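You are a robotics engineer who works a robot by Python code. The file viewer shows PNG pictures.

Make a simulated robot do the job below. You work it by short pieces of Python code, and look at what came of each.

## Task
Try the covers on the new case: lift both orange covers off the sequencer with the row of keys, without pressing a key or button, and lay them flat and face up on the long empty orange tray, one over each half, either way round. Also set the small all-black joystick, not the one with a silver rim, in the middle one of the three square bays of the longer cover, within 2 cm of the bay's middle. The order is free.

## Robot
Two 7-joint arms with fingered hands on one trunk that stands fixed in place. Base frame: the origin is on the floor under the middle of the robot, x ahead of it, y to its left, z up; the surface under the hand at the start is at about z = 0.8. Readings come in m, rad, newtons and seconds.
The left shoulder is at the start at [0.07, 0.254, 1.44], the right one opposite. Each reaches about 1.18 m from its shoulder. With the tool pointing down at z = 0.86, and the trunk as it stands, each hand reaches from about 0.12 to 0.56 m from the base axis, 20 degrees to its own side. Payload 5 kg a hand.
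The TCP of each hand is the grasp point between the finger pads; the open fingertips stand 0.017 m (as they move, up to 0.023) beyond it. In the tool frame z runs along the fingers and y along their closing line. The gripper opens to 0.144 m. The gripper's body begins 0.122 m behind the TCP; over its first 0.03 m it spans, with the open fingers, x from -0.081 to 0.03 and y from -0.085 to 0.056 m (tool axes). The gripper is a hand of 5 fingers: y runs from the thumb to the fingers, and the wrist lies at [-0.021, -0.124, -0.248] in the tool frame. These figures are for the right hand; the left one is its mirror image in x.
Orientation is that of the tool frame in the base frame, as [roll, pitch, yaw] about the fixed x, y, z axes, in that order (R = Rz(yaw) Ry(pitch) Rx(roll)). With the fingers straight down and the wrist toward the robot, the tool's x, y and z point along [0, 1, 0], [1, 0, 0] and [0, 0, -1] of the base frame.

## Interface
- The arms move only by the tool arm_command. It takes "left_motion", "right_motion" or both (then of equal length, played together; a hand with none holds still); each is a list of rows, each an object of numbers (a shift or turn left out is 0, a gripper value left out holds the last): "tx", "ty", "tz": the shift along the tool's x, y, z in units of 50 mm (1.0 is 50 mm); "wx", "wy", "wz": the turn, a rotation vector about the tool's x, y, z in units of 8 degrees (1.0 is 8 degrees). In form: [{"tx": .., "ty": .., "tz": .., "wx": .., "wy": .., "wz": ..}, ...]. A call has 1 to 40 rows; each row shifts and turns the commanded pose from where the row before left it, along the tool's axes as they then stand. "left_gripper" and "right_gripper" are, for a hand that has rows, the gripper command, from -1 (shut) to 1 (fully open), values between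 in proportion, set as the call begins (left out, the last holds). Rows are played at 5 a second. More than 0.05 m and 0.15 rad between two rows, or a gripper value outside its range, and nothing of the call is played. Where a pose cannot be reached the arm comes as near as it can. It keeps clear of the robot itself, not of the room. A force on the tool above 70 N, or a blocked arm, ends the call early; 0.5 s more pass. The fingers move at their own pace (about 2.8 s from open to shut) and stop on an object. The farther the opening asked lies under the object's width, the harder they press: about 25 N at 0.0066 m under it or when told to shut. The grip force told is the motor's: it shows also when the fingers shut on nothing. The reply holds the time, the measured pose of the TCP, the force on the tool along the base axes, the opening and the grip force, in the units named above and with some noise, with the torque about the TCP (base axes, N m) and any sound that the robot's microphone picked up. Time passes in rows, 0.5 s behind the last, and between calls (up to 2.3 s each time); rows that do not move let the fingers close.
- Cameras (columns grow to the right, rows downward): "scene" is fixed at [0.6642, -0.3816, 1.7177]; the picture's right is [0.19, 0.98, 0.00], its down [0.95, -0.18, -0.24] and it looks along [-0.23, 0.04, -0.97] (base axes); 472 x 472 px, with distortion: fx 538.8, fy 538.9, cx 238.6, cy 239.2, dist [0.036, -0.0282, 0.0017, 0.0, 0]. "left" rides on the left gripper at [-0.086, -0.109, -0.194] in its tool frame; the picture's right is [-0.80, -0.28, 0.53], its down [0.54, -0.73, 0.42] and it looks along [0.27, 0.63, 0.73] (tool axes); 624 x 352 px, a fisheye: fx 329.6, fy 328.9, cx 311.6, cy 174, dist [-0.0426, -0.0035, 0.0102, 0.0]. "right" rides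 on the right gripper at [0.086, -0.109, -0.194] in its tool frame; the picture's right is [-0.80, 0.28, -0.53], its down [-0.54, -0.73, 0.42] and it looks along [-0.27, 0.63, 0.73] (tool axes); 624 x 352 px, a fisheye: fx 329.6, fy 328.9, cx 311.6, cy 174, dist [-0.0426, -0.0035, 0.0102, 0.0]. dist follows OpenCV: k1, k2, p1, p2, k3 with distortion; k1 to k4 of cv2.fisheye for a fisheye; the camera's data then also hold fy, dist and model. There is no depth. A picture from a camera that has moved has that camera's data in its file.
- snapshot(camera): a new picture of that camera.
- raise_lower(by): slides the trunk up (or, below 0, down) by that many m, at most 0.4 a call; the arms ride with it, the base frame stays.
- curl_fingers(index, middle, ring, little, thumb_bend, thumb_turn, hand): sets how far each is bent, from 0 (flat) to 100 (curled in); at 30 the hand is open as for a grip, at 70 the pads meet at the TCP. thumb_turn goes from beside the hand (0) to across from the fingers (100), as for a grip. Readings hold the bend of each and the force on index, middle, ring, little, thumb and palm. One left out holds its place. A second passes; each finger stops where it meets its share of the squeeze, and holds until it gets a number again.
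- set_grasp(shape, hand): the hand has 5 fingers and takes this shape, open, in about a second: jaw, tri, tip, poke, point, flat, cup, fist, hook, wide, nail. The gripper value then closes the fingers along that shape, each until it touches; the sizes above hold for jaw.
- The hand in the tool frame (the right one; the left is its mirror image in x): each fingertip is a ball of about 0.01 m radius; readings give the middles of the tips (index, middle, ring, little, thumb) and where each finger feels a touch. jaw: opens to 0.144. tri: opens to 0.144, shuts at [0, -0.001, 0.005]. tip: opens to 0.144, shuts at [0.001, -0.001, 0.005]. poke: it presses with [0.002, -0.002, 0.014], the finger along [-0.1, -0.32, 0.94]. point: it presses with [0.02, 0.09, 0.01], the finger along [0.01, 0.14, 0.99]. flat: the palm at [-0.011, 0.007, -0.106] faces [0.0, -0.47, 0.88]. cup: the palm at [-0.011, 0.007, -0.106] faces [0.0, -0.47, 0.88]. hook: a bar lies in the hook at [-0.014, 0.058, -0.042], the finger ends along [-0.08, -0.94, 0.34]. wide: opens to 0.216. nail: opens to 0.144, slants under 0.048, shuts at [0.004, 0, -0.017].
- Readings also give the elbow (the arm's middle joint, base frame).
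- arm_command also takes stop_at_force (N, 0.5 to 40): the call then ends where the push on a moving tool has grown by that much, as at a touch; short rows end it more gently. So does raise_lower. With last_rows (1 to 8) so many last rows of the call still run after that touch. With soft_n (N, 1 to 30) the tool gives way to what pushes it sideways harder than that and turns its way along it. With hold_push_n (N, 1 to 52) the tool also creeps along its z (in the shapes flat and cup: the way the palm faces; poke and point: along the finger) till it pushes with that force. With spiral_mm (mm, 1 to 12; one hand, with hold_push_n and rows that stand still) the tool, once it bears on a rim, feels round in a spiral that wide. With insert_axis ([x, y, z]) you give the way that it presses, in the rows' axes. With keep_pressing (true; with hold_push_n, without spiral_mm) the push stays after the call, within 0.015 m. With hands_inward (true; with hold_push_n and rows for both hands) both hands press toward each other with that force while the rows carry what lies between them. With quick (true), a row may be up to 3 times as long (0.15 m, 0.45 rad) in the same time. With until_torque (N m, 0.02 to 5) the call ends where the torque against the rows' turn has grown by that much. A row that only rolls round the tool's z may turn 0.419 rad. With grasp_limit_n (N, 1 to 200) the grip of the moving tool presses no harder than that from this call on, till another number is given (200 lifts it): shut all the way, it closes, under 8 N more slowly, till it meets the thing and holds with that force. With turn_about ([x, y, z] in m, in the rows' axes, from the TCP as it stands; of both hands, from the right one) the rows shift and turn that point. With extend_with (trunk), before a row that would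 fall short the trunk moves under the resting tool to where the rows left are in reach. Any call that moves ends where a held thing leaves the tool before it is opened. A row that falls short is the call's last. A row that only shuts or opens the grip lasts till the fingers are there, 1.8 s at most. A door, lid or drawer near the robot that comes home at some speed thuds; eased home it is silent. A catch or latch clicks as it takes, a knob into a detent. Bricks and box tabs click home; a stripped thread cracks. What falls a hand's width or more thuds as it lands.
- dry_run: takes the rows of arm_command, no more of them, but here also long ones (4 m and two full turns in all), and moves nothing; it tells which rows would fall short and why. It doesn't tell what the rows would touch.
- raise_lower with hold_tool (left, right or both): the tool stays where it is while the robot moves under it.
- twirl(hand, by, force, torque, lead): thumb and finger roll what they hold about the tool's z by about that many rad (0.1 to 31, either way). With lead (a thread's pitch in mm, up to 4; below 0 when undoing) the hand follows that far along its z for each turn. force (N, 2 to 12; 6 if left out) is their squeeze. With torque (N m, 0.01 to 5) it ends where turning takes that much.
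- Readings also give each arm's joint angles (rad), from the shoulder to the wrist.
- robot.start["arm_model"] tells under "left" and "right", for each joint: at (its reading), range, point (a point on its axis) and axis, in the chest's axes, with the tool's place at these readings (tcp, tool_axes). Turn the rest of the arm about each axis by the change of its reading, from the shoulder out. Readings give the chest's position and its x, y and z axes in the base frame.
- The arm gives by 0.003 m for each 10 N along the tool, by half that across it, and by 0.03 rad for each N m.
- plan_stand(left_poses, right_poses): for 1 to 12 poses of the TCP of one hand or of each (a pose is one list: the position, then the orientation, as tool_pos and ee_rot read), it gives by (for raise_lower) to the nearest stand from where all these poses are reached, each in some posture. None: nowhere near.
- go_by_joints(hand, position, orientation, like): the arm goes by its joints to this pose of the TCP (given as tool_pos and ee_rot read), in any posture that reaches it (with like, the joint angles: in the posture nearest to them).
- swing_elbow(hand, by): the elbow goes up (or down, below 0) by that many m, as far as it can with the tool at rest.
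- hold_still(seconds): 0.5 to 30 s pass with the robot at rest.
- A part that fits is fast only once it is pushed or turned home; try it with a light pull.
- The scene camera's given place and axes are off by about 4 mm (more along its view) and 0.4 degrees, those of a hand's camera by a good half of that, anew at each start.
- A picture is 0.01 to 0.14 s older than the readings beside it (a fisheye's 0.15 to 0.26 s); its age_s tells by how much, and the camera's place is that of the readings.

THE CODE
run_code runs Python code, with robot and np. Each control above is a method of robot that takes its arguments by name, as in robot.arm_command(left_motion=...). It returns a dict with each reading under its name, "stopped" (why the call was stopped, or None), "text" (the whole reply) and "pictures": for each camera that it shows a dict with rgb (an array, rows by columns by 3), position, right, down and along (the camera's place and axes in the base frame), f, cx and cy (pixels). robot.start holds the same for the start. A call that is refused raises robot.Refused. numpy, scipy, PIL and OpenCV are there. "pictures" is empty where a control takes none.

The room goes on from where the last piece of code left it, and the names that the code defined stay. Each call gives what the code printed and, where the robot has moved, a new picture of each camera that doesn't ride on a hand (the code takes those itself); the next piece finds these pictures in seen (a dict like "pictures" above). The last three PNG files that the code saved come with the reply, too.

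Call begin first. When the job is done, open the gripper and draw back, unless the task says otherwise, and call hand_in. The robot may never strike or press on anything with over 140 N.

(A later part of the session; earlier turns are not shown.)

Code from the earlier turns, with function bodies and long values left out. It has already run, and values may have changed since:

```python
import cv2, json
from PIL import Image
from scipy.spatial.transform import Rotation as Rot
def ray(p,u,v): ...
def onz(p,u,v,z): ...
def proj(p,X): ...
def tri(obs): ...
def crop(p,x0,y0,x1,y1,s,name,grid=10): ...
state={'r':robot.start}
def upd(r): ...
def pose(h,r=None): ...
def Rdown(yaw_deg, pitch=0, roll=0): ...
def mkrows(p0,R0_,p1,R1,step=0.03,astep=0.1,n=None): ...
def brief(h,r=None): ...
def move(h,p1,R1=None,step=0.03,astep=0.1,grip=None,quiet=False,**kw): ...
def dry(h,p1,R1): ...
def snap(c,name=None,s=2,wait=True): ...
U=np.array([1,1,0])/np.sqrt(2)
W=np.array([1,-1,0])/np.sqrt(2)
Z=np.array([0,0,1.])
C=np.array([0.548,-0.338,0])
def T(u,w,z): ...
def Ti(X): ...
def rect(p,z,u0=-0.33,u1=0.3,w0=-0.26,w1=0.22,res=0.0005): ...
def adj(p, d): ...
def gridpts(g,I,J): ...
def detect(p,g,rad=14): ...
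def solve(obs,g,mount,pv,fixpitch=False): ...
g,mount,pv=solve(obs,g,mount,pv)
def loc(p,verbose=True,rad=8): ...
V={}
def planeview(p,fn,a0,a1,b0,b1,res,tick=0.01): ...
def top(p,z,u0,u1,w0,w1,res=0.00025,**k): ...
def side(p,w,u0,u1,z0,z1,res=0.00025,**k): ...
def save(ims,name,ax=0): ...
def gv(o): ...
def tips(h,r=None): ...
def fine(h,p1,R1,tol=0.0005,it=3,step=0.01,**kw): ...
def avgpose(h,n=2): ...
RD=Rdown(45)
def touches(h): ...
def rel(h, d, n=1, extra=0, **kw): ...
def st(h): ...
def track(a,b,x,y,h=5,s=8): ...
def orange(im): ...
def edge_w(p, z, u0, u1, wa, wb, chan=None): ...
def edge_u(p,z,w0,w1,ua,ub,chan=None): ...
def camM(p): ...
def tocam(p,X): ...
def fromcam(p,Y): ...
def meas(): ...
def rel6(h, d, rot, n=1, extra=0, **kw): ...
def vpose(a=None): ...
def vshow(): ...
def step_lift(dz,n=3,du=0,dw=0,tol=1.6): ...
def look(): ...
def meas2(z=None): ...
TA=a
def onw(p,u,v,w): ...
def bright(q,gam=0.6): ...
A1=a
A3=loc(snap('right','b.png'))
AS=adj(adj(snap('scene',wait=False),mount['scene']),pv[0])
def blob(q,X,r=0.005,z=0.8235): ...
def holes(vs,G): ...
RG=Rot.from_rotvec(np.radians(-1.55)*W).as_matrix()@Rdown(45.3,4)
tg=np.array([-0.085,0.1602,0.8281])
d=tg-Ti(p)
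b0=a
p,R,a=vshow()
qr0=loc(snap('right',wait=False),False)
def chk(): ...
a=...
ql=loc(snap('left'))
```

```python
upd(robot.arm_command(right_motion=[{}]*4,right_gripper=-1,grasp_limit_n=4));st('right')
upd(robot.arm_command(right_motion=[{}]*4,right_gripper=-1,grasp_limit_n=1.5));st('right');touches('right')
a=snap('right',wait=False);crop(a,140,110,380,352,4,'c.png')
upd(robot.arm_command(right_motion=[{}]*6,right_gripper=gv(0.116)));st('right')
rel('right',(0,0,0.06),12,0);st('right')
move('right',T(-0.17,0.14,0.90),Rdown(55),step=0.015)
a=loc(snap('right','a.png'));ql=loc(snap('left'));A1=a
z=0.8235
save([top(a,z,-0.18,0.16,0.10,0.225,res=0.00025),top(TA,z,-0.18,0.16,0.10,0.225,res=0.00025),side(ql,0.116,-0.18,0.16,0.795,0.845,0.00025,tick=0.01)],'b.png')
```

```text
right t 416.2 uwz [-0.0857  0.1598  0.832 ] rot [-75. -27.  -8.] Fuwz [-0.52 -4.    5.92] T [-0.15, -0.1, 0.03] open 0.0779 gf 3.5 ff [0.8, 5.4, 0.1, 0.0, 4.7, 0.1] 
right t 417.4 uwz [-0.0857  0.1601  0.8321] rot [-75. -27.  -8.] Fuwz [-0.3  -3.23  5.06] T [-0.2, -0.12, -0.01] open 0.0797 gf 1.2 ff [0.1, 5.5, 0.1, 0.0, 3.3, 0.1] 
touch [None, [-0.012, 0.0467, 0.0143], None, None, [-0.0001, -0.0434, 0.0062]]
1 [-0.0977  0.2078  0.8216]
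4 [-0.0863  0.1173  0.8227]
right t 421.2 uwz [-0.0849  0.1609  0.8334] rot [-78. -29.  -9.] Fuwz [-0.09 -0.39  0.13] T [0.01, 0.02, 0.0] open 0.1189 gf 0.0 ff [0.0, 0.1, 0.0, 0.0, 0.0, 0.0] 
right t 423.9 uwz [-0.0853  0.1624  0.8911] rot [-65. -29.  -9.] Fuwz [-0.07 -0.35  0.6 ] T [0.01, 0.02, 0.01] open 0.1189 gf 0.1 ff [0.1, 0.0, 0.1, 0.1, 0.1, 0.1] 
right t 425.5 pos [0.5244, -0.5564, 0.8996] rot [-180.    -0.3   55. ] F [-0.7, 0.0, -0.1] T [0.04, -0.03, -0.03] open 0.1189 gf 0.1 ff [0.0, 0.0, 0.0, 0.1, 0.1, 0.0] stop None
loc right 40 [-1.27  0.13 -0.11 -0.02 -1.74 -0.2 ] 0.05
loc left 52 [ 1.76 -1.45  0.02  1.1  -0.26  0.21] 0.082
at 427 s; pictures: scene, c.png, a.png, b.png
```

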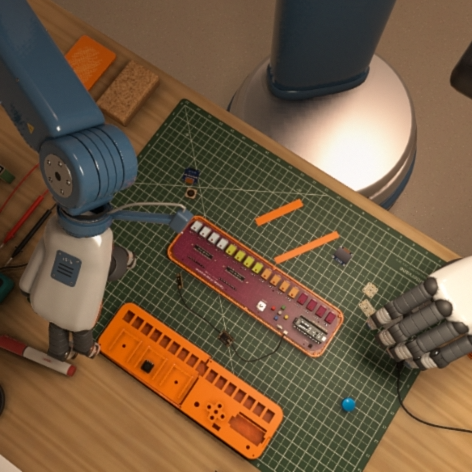

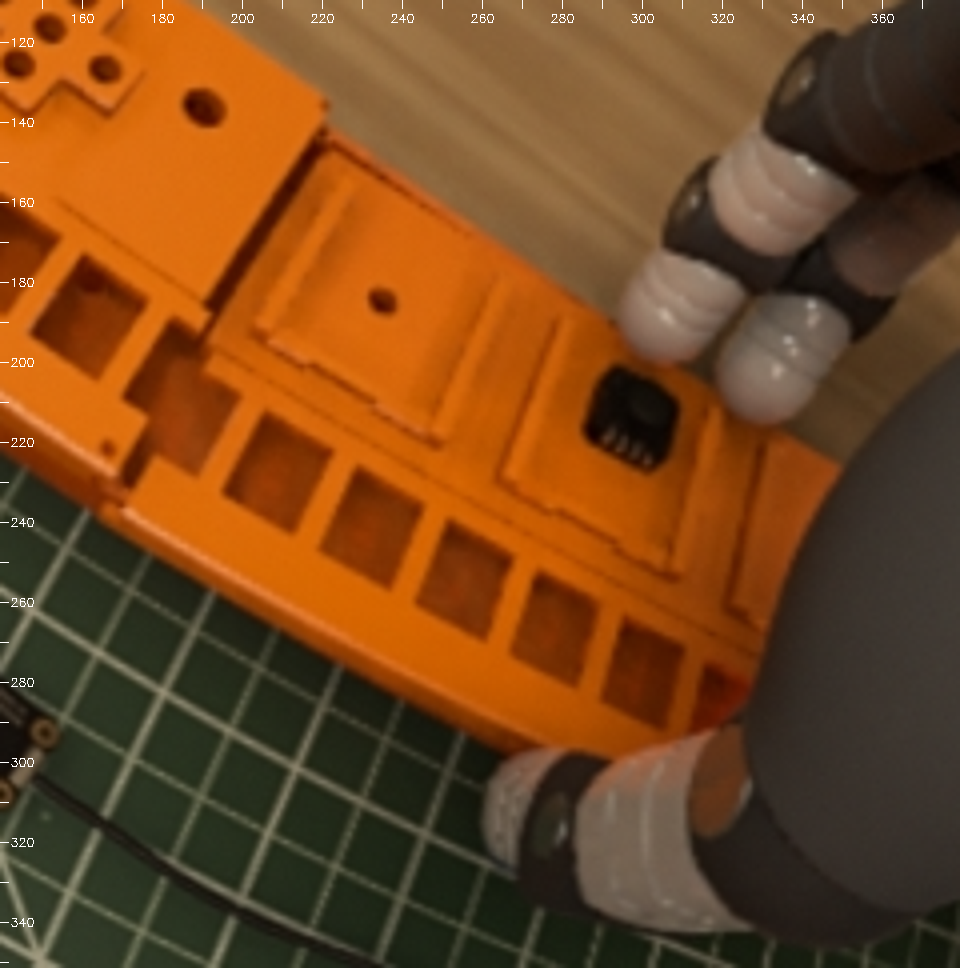

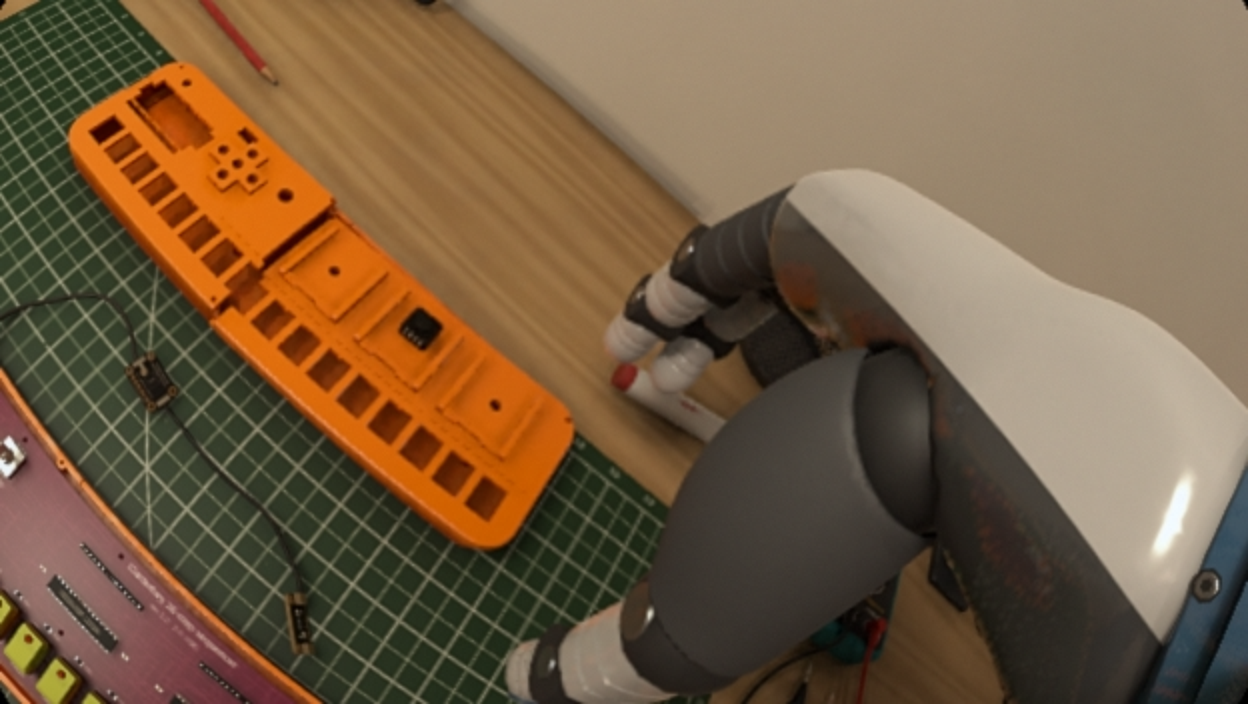

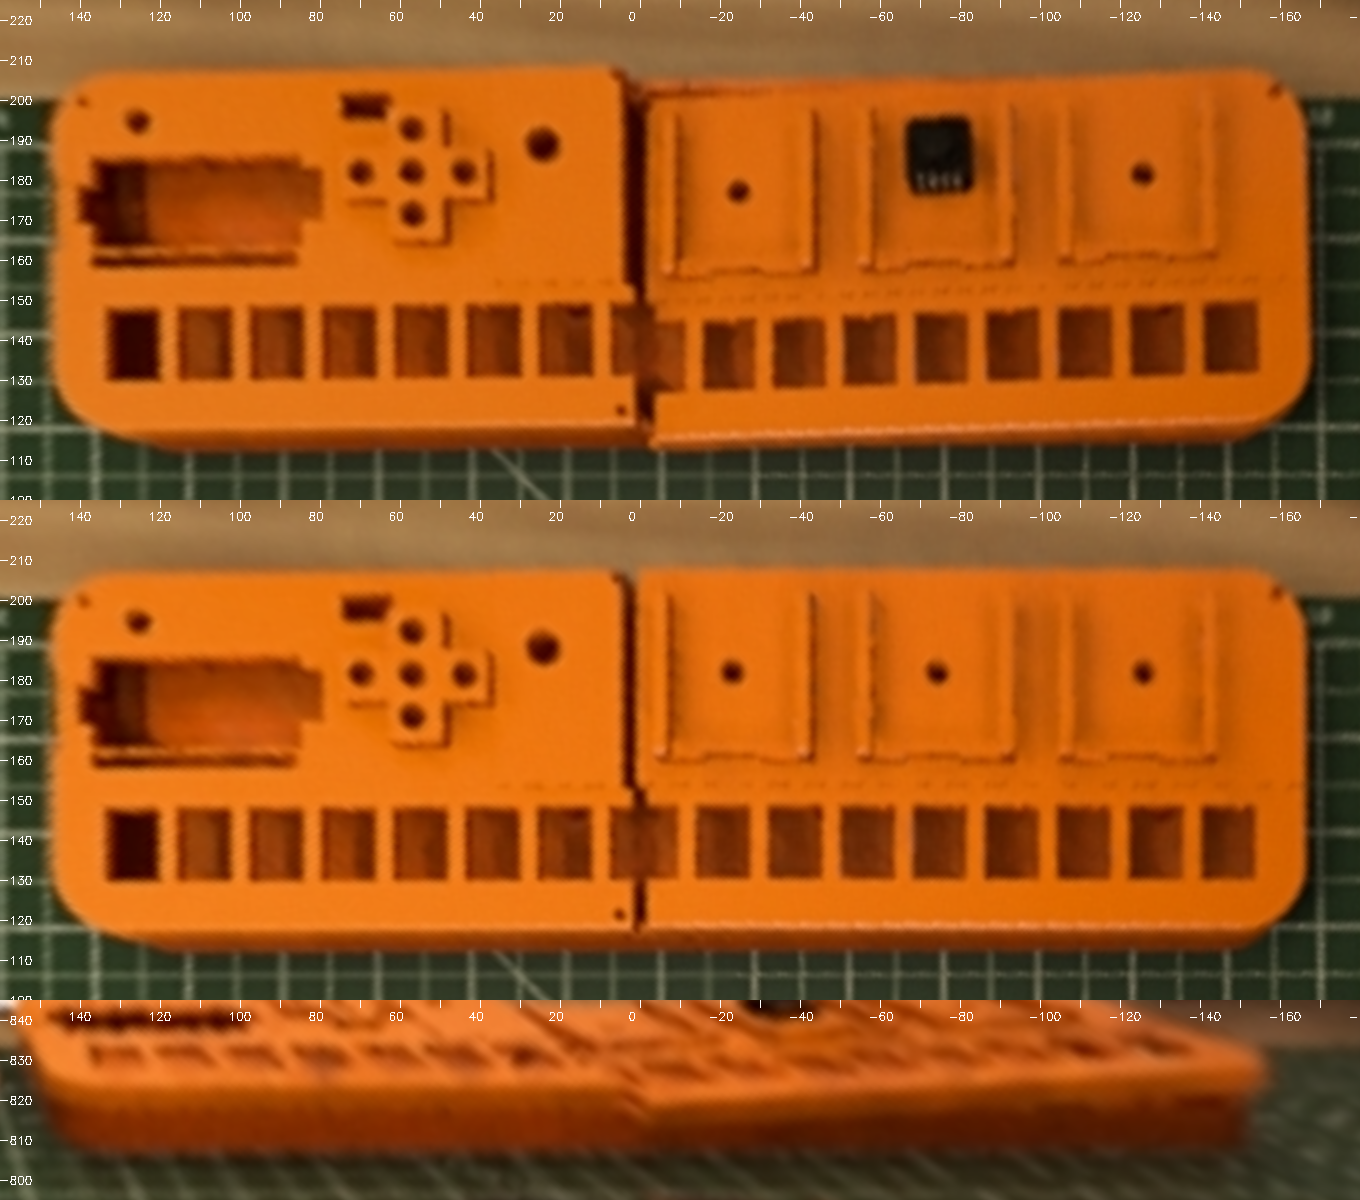

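```python
move('right',T(-0.20,0.20,0.90),Rdown(85,10),step=0.012,astep=0.06)
A3=loc(snap('right'))
AS=adj(adj(snap('scene',wait=False),mount['scene']),pv[0])
holes((A1,A3,AS),{'h3':(-0.0245,0.177,0.006),'h1':(-0.1255,0.181,0.006),'shaft hole':(0.024,0.1885,0.007),'jack':(0.1255,0.1945,0.005)})
ims=[top(q,0.8235,-0.18,0.04,0.10,0.225,res=0.0002) for q in (A3,AS)]
save(ims,'a.png')
crop(A3,80,90,260,290,6,'b.png')
# look along the far side from the right end
dry('right',T(-0.21,0.27,0.90),Rdown(110,25))
```

```text
right t 429.1 pos [0.547, -0.6189, 0.8982] rot [169.7   0.1  85.1] F [-0.2, 0.1, -0.2] T [-0.01, -0.02, 0.04] open 0.1189 gf 0.1 ff [0.1, 0.0, 0.1, 0.0, 0.0, 0.1] stop None
loc right 56 [ 0.95  1.07 -0.08  1.07  0.25 -0.1 ] 0.075
h3 [-0.0232  0.1797  0.819 ] [0.0, 0.0001, 0.0]
h1 [-0.1255  0.1809  0.8244] [0.0, 0.0001, 0.0001]
shaft hole [0.0238 0.188  0.8246] [0.0001, 0.0001, 0.0001]
jack [0.1256 0.1947 0.8235] [0.0001, 0.0001, 0.0001]
every row is in reach
right fingertips at the last pose, as now bent (base frame): [[0.647, -0.644, 0.924], [0.656, -0.666, 0.924], [0.563, -0.724, 0.968], [0.564, -0.741, 0.975], [0.534, -0.699, 0.866]]
at 430 s; pictures: scene, a.png, b.png
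```

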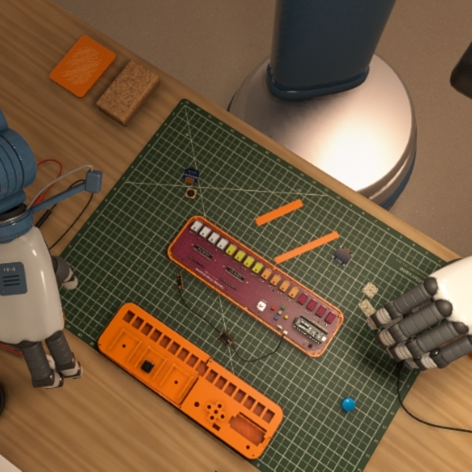

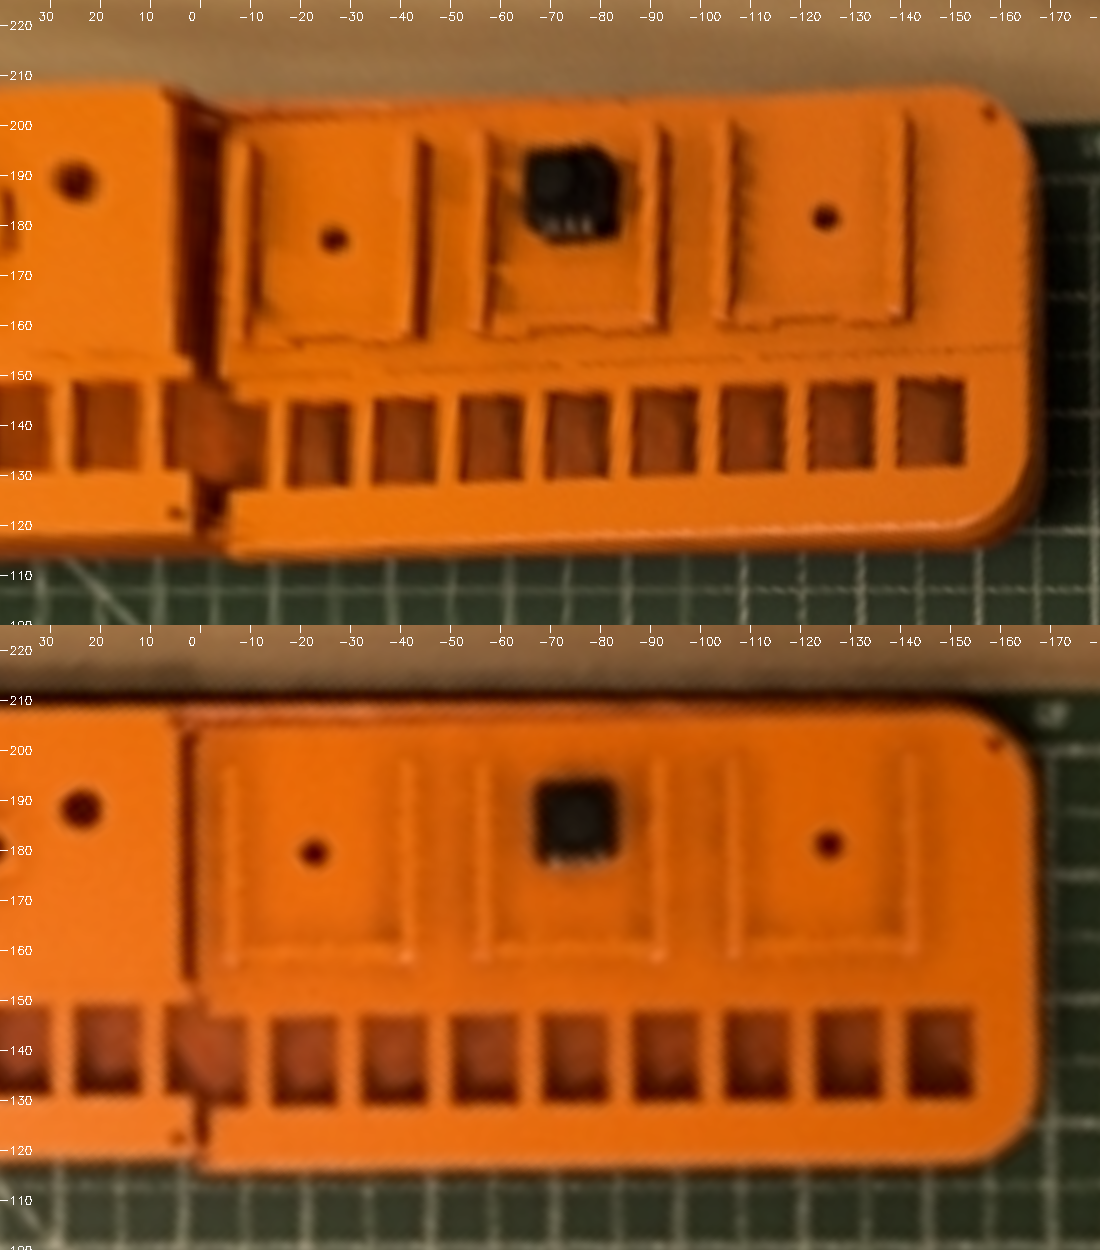

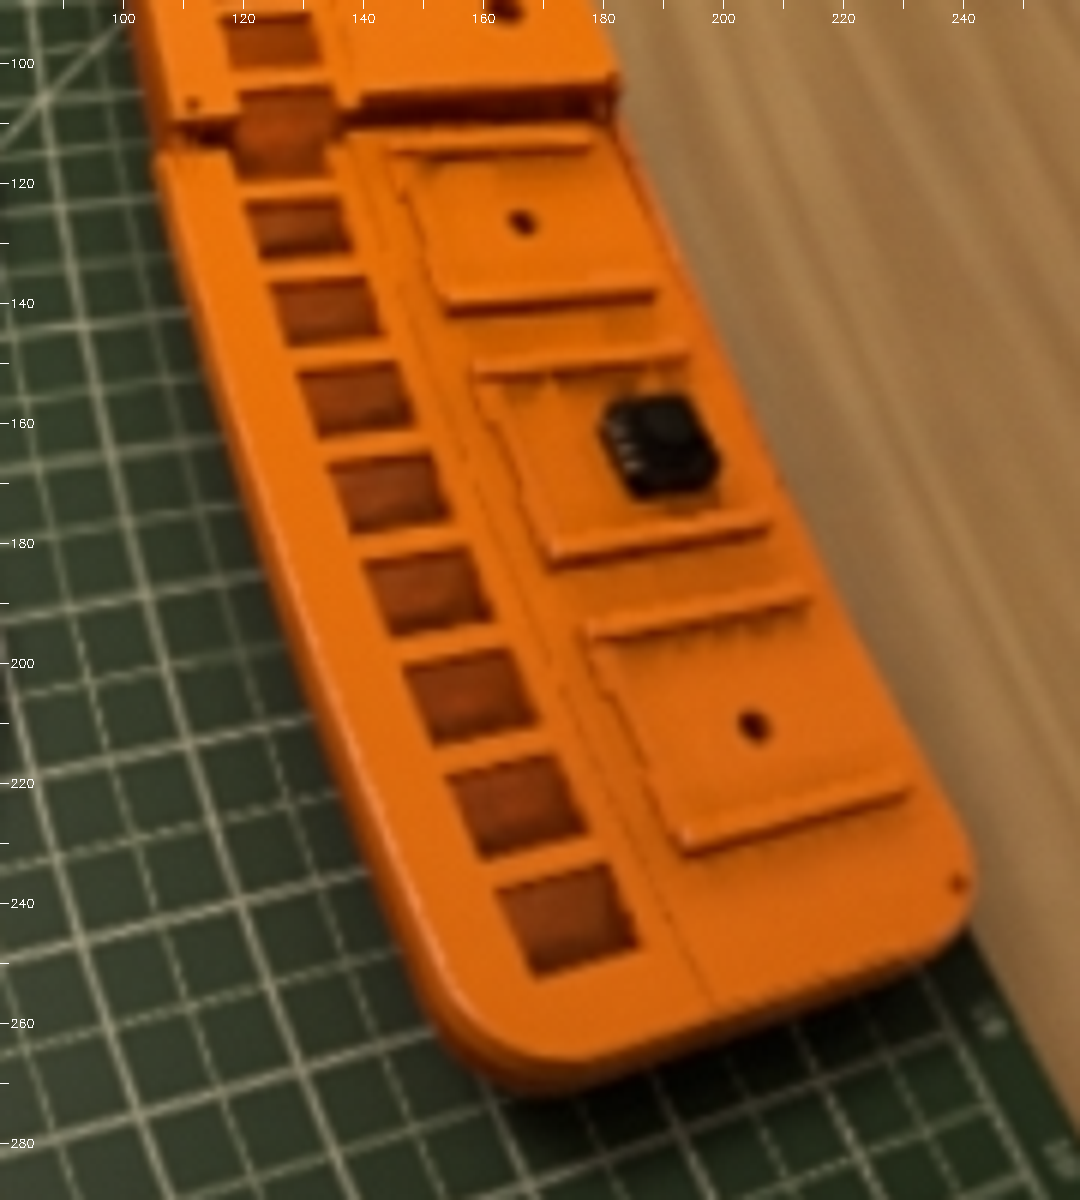

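```python
print('tray far (scene)',[edge_w(AS,0.8167,u,u+0.02,0.2075,0.215) for u in (0.1,0.03,-0.03,-0.09,-0.14)])
print('tray far at start',[edge_w(V['S0'],0.8167,u,u+0.02,0.2075,0.215) for u in (0.1,0.03,-0.03,-0.09,-0.14)])
print('right end',edge_u(AS,0.826,0.15,0.18,-0.172,-0.16),edge_u(A1,0.8265,0.15,0.18,-0.172,-0.16))
move('right',T(-0.165,0.163,0.90),RD,step=0.012,astep=0.06)
r=upd(robot.set_grasp(shape='poke',hand='right'));print(np.array(r['right_fingertips']),r['right_bend'])
upd(robot.hold_still(seconds=1));ft=np.array(state['r']['right_fingertips'][0]);print(ft)
move('right',T(-0.1625-ft[0],0.163-ft[1],0.855),RD,step=0.008,stop_at_force=2.5)
p,R,a=vshow();print(Ti(p+np.array(state['r']['right_fingertips'])@R.T))
b=np.array(Image.fromarray(a['rgb']).resize((1248,704),Image.BICUBIC))
t=p+R@ft;uv=proj(a,t)[0];cv2.circle(b,(int(uv[0]*2+.5),int(uv[1]*2+.5)),int(2*0.0105/np.linalg.norm(t-a['position'])*a['f']),(0,255,0),1)
Image.fromarray(b).save('a.png')
```

```text
tray far (scene) [np.float64(208.8), np.float64(209.4), np.float64(210.3), np.float64(210.4), np.float64(209.7)]
tray far at start [np.float64(208.9), np.float64(209.0), np.float64(208.9), np.float64(209.0), np.float64(209.1)]
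right end -166.8 -166.4
right t 432.4 pos [0.5462, -0.5696, 0.9002] rot [-180.    -0.1   45.2] F [-0.3, 0.9, -0.7] T [0.0, -0.02, -0.01] open 0.119 gf 0.1 ff [0.1, 0.1, 0.0, 0.1, 0.1, 0.1] stop None
[[ 0.003   0.0031  0.005 ]
 [-0.0127 -0.0058 -0.0604]
 [-0.0365 -0.0103 -0.0712]
 [-0.0534 -0.0124 -0.0784]
 [ 0.0185  0.0003 -0.0515]] [70.0, 90.0, 92.0, 92.0, 100.0, 89.0]
[ 0.0025 -0.0002  0.004 ]
right t 437.2 pos [0.548, -0.5717, 0.8545] rot [179.9  -0.1  44.8] F [-0.1, 0.5, -0.6] T [0.0, -0.01, -0.01] open 0.0001 gf 0.1 ff [0.1, 0.0, 0.0, 0.0, 0.1, 0.1] stop None
seen TCP [-0.1647  0.1634  0.8554] rot uwz deg [-0.11  0.05 -0.19]
[[-0.1622  0.1632  0.8514]
 [-0.1776  0.1585  0.9215]
 [-0.1994  0.1533  0.9336]
 [-0.2176  0.151   0.943 ]
 [-0.1564  0.1591  0.913 ]]
at 438 s; pictures: scene, a.png
```

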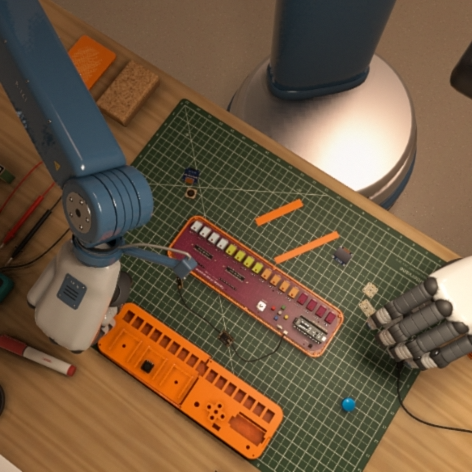

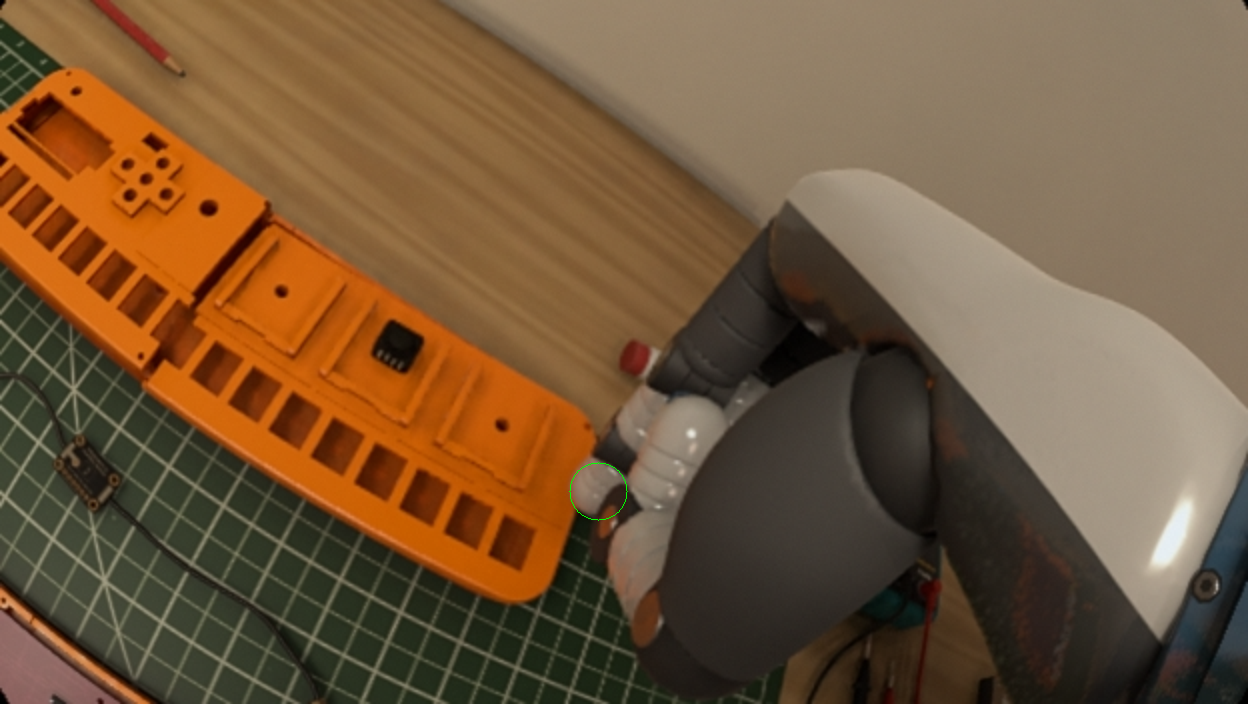

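```python
rel('right',(0.0008,0,-0.011),6,1,stop_at_force=1.5);st('right')
r=rel('right',(0,0,-0.008),20,0,stop_at_force=1.5);st('right');touches('right')
def peek(names=('a.png','b.png')):
    upd(robot.hold_still(seconds=1.0));st('right')
    p,R,a=vshow()
    for x in state['r'].get('right_touch') or []:
        if x: print('touch at',Ti(p+R@np.array(x)))
    ql=loc(snap('left',wait=False),False)
    s_=adj(adj(snap('scene',wait=False),mount['scene']),pv[0])
    save([top(a,0.824,-0.18,0.04,0.10,0.225,res=0.0002),side(ql,0.118,-0.18,0.04,0.795,0.845,0.0002,tick=0.005)],names[0])
    return p,R,a,s_
p,R,a,s_=peek()
holes((a,s_),{'h3':(-0.0235,0.178,0.007)})
```

```text
right t 439.3 uwz [-0.1618  0.1631  0.8437] rot [-4.  1.  3.] Fuwz [-0.35 -0.21 -0.1 ] T [-0.02, 0.02, 0.01] open 0.0001 gf 0.0 ff [0.0, 0.0, 0.1, 0.0, 0.0, 0.0] 
right t 442.4 uwz [-0.1613  0.1634  0.8419] rot [-4.  1.  3.] Fuwz [-0.28 -0.28 -0.4 ] T [-0.03, 0.01, 0.01] open 0.0001 gf 0.0 ff [0.0, 0.0, 0.0, 0.0, 0.0, 0.0] stopped in row 13 (right hand): the force on the tool changed by as much as was asked; the commanded pose now lies on the row's line, as far along as the tool got
touch None
right t 443.4 uwz [-0.1613  0.1634  0.8419] rot [-4.  1.  3.] Fuwz [-0.02  0.01  0.19] T [0.0, 0.0, -0.01] open 0.0001 gf 0.1 ff [0.0, 0.1, 0.0, 0.1, 0.1, 0.0] 
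seen TCP [-0.1622  0.1635  0.8404] rot uwz deg [-0.14  0.21 -0.18]
h3 [-0.0229  0.1797  0.8209] [0.0, 0.0]
at 444 s; pictures: scene, a.png
```

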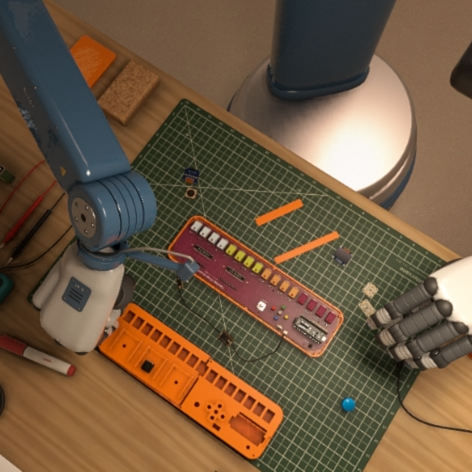

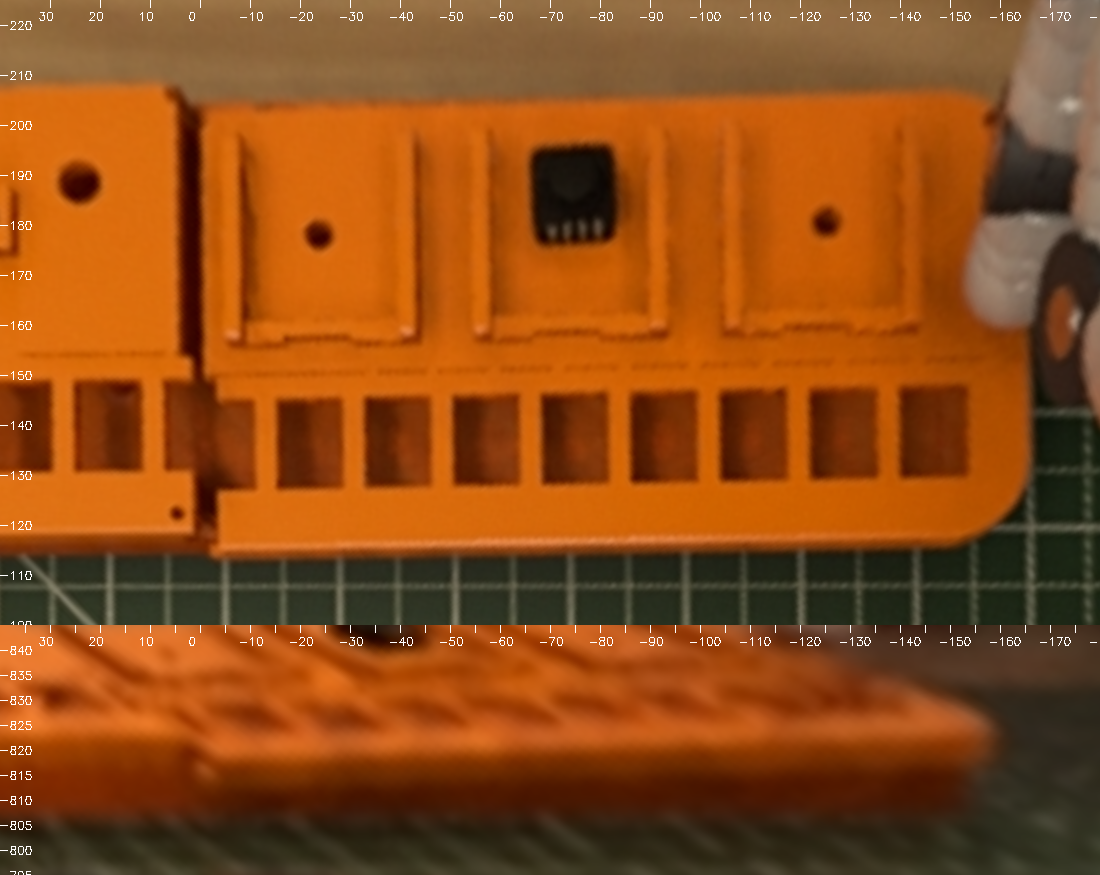

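```python
rel('right',(-0.002,0,0.0005),3,1);st('right')
p,R,a=vshow()
r=upd(robot.arm_command(right_motion=[{}]*10,hold_push_n=4,keep_pressing=True));st('right');touches('right')
p,R,a,s_=peek()
holes((a,s_),{'h3':(-0.0235,0.179,0.007)})
```

```text
right t 444.8 uwz [-0.1658  0.1637  0.841 ] rot [-4.  2.  3.] Fuwz [ 0.35  0.07 -0.3 ] T [-0.02, 0.02, 0.0] open 0.0001 gf 0.0 ff [0.1, 0.1, 0.1, 0.0, 0.0, 0.0] 
seen TCP [-0.1649  0.1635  0.841 ] rot uwz deg [-0.14  0.15 -0.18]
right t 447.6 uwz [-0.1673  0.1629  0.8409] rot [-5.  4.  1.] Fuwz [-0.11  0.23  3.56] T [0.0, -0.06, 0.03] open 0.0001 gf 0.1 ff [2.4, 0.0, 0.0, 0.0, 0.1, 0.0] 
touch [[0.0073, 0.0055, 0.0153], None, None, None, None]
0 [-0.1599  0.1685  0.8257]
right t 448.6 uwz [-0.1672  0.1631  0.8412] rot [-5.  4.  1.] Fuwz [ 0.17 -0.21  4.49] T [0.02, -0.05, 0.0] open 0.0001 gf 0.0 ff [6.7, 0.0, 0.0, 0.0, 0.0, 0.0] 
seen TCP [-0.1649  0.1628  0.8403] rot uwz deg [-0.13  0.19 -0.19]
touch at [-0.1576  0.1682  0.8242]
h3 [-0.023   0.1802  0.8237] [0.0, 0.0]
at 449 s; pictures: scene, a.png
```

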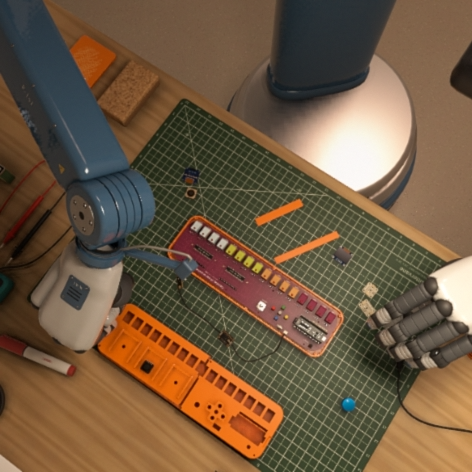

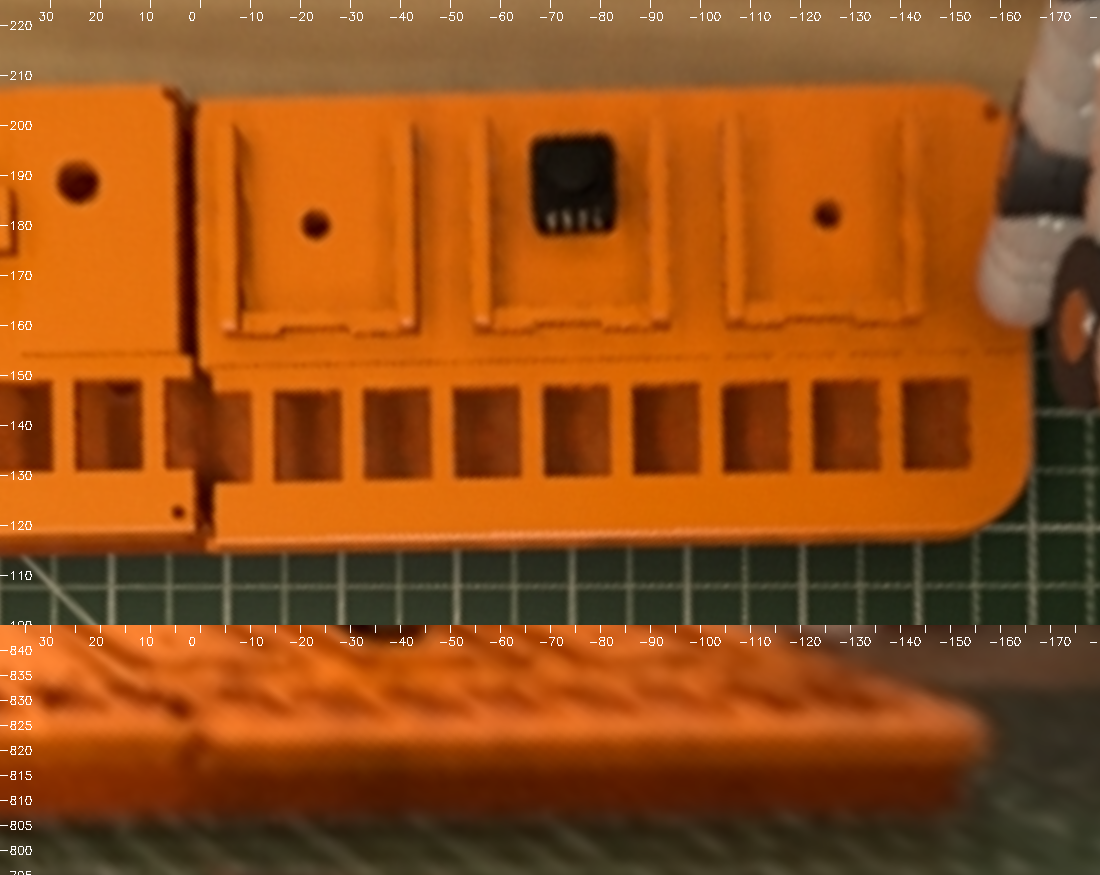

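```python
r=upd(robot.arm_command(right_motion=[{}]*10,hold_push_n=7,keep_pressing=True));st('right');touches('right')
p,R,a,s_=peek()
holes((a,s_),{'h3':(-0.0235,0.180,0.007),'h1':(-0.1255,0.182,0.007),'shaft':(0.024,0.188,0.007)})
print('tray far (scene)',[edge_w(s_,0.8167,u,u+0.02,0.2075,0.215) for u in (0.1,0.03,-0.03,-0.06,-0.09,-0.13)])
save([top(s_,0.8205,-0.18,0.04,0.10,0.225,res=0.0002)],'b.png')
```

```text
right t 451.5 uwz [-0.165   0.1638  0.8386] rot [-5.  4.  3.] Fuwz [-0.35  0.44  6.34] T [-0.01, -0.08, -0.04] open 0.0001 gf 0.0 ff [4.3, 0.0, 0.0, 0.0, 0.1, 0.0] 
touch [[0.0082, 0.0031, 0.0152], None, None, None, None]
0 [-0.1568  0.167   0.8234]
right t 452.5 uwz [-0.1657  0.1624  0.8396] rot [-9.  5.  5.] Fuwz [-0.08 -0.08  5.89] T [0.03, -0.09, 0.01] open 0.0001 gf 0.0 ff [7.9, 0.0, 0.0, 0.0, 0.0, 0.1] 
seen TCP [-0.165   0.162   0.8391] rot uwz deg [-0.28  0.29 -0.2 ]
touch at [-0.158   0.1668  0.8244]
h3 [-0.0228  0.1791  0.8213] [0.0, 0.0]
h1 [-0.1253  0.1793  0.8234] [0.0, 0.0]
shaft [0.0243 0.1884 0.8245] [0.0, 0.0]
tray far (scene) [np.float64(209.6), np.float64(209.8), np.float64(210.2), np.float64(210.3), np.float64(210.3), np.float64(210.3)]
at 453 s; pictures: scene, a.png, b.png
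```

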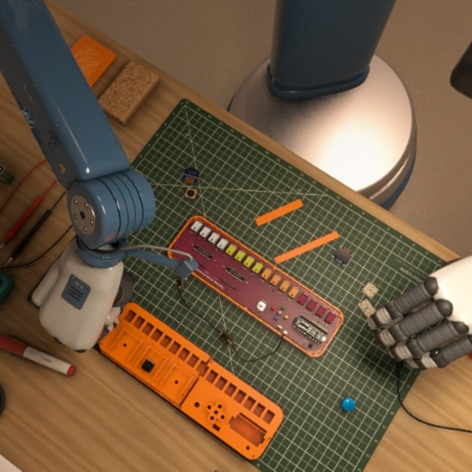

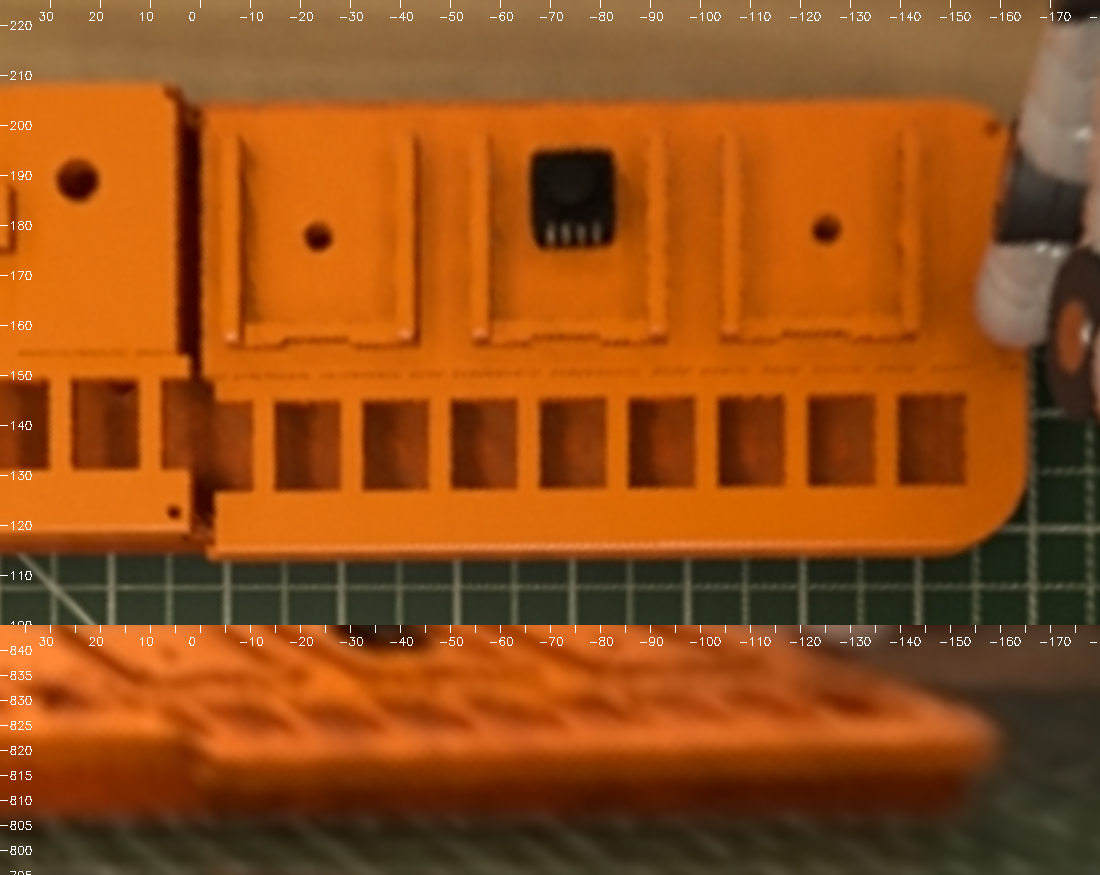

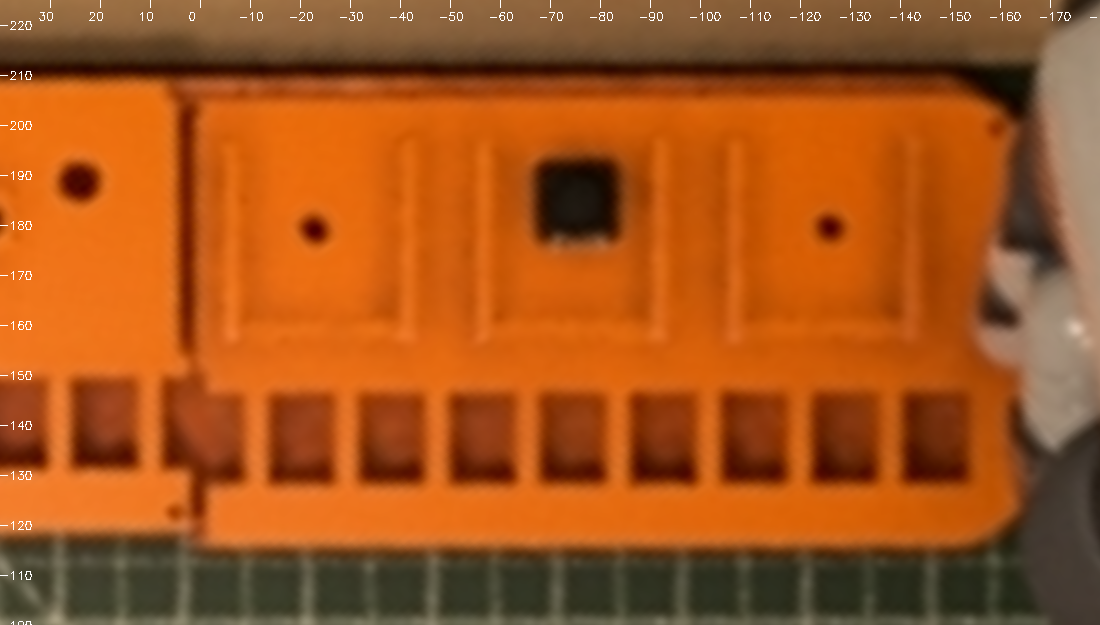

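```python
rel('right',(0,0,0.025),10,0);st('right')
fd=np.array([-0.1,-0.32,0.94]);fd/=np.linalg.norm(fd)
v=RD@fd;ax=np.cross(v,-Z);RP=Rot.from_rotvec(ax/np.linalg.norm(ax)*np.arcsin(np.linalg.norm(ax))).as_matrix()@RD
print(RP@fd)
move('right',T(-0.1628,0.161,0.862)-RP@ft,RP,step=0.008,astep=0.04)
upd(robot.hold_still(seconds=1));ft=np.array(state['r']['right_fingertips'][0]);print(ft)
p,R,a=vshow();print(Ti(p+np.array(state['r']['right_fingertips'])@R.T))
s_=adj(adj(snap('scene',wait=False),mount['scene']),pv[0])
holes((a,s_),{'h3':(-0.0235,0.179,0.007),'h1':(-0.1255,0.179,0.007)})
print('end',edge_u(a,0.824,0.13,0.15,-0.172,-0.16))
b=np.array(Image.fromarray(a['rgb']).resize((1248,704),Image.BICUBIC))
t=p+R@ft;uv=proj(a,t)[0];cv2.circle(b,(int(uv[0]*2+.5),int(uv[1]*2+.5)),int(2*0.0105/np.linalg.norm(t-a['position'])*a['f']),(0,255,0),1)
Image.fromarray(b).save('a.png')
```

```text
right t 455.4 uwz [-0.1655  0.163   0.8614] rot [-4.  3.  4.] Fuwz [ 0.14 -0.71  0.1 ] T [-0.01, -0.01, -0.03] open 0.0001 gf 0.1 ff [0.0, 0.0, 0.0, 0.0, 0.0, 0.0] 
[ 0.  0. -1.]
right t 457.7 pos [0.5426, -0.5666, 0.8648] rot [161.4  -5.3  45.8] F [-0.5, 0.4, 0.4] T [-0.01, -0.01, -0.04] open 0.0001 gf 0.0 ff [0.0, 0.0, 0.0, 0.0, 0.0, 0.1] stop None
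[0.004  0.0005 0.0041]
seen TCP [-0.166   0.1579  0.8644] rot uwz deg [-18.51   5.52   0.05]
[[-0.1616  0.1596  0.861 ]
 [-0.185   0.1327  0.924 ]
 [-0.2078  0.1244  0.9319]
 [-0.2268  0.1196  0.9383]
 [-0.1633  0.1347  0.9175]]
h3 [-0.023   0.1797  0.819 ] [0.0001, 0.0001]
h1 [-0.1253  0.1815  0.8243] [0.0002, 0.0002]
end -167.6
at 459 s; pictures: scene, a.png
```

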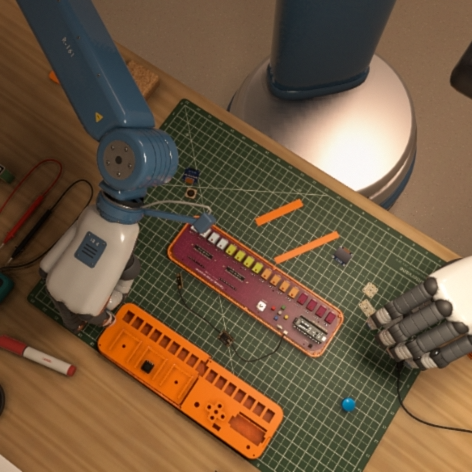

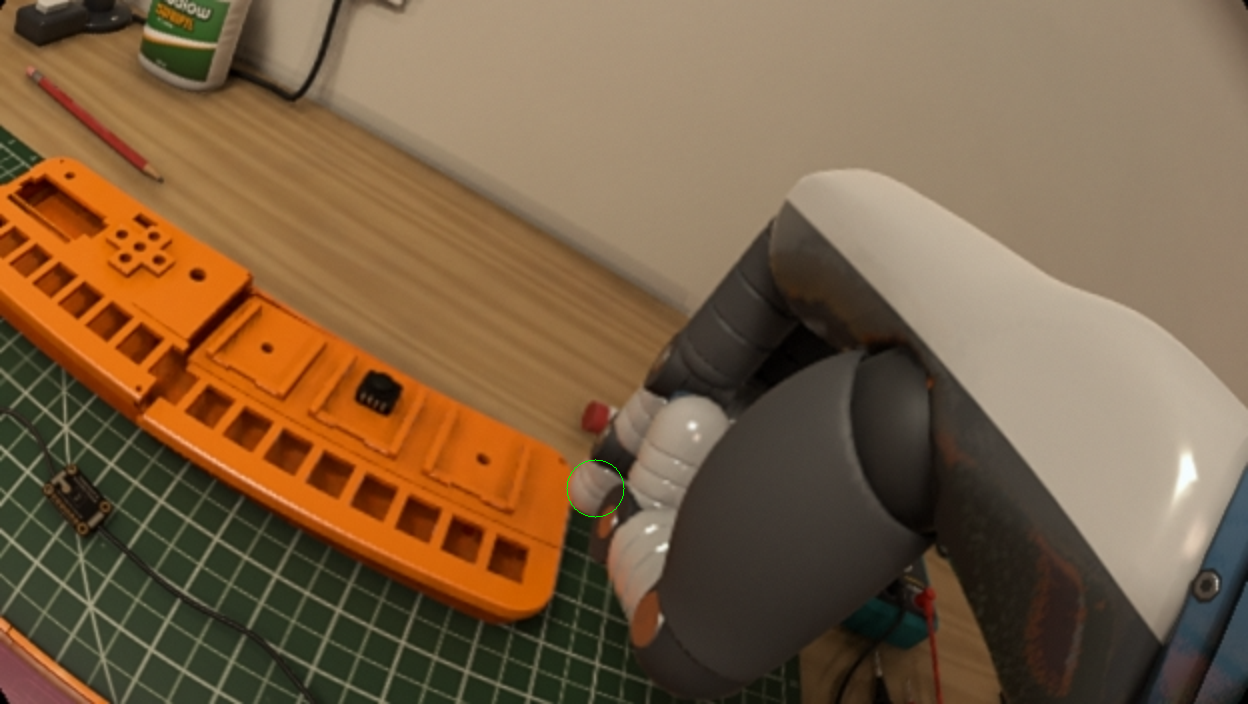

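```python
ft=np.array([0.0032,0.0003,0.0041])
d=np.array([-0.163,0.163,0.8405])-Ti(p+R@ft)
rel('right',d,10,2,stop_at_force=2);p,R,a=vshow();print('tip',Ti(p+R@ft))
d=np.array([-0.163,0.163,0.839])-Ti(p+R@ft)
rel('right',d,3,2,stop_at_force=2);p,R,a=vshow();print('tip',Ti(p+R@ft))
r=rel('right',(0,0,-0.008),32,0,stop_at_force=5);st('right');touches('right')
p,R,a,s_=peek();print('tip',Ti(p+R@ft))
holes((a,s_),{'h3':(-0.0235,0.180,0.007),'h1':(-0.1255,0.182,0.007)})
```

```text
seen TCP [-0.1666  0.1624  0.844 ] rot uwz deg [-18.4    5.52   0.08]
tip [-0.163   0.164   0.8405]
seen TCP [-0.1666  0.1611  0.8426] rot uwz deg [-18.4    5.54   0.09]
tip [-0.163   0.1626  0.8391]
right t 470.6 uwz [-0.1677  0.1594  0.8381] rot [-326.   99.    0.] Fuwz [-0.07  0.07  3.9 ] T [-0.02, -0.05, -0.01] open 0.0001 gf 0.1 ff [4.4, 0.0, 0.0, 0.1, 0.1, 0.0] 
touch [[-0.0006, 0.0038, 0.0152], None, None, None, None]
0 [-0.1669  0.1678  0.8249]
right t 471.6 uwz [-0.1679  0.1594  0.8382] rot [-326.   97.    1.] Fuwz [ 0.21 -0.15  3.87] T [-0.02, -0.02, 0.0] open 0.0001 gf 0.1 ff [4.7, 0.0, 0.1, 0.0, 0.1, 0.0] 
seen TCP [-0.1665  0.1603  0.8368] rot uwz deg [-18.56   5.55   0.09]
touch at [-0.1657  0.1645  0.8248]
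tip [-0.163   0.1618  0.8333]
h3 [-0.0236  0.1789  0.8212] [0.0001, 0.0001]
h1 [-0.1261  0.1802  0.8237] [0.0002, 0.0002]
at 472 s; pictures: scene, a.png
```

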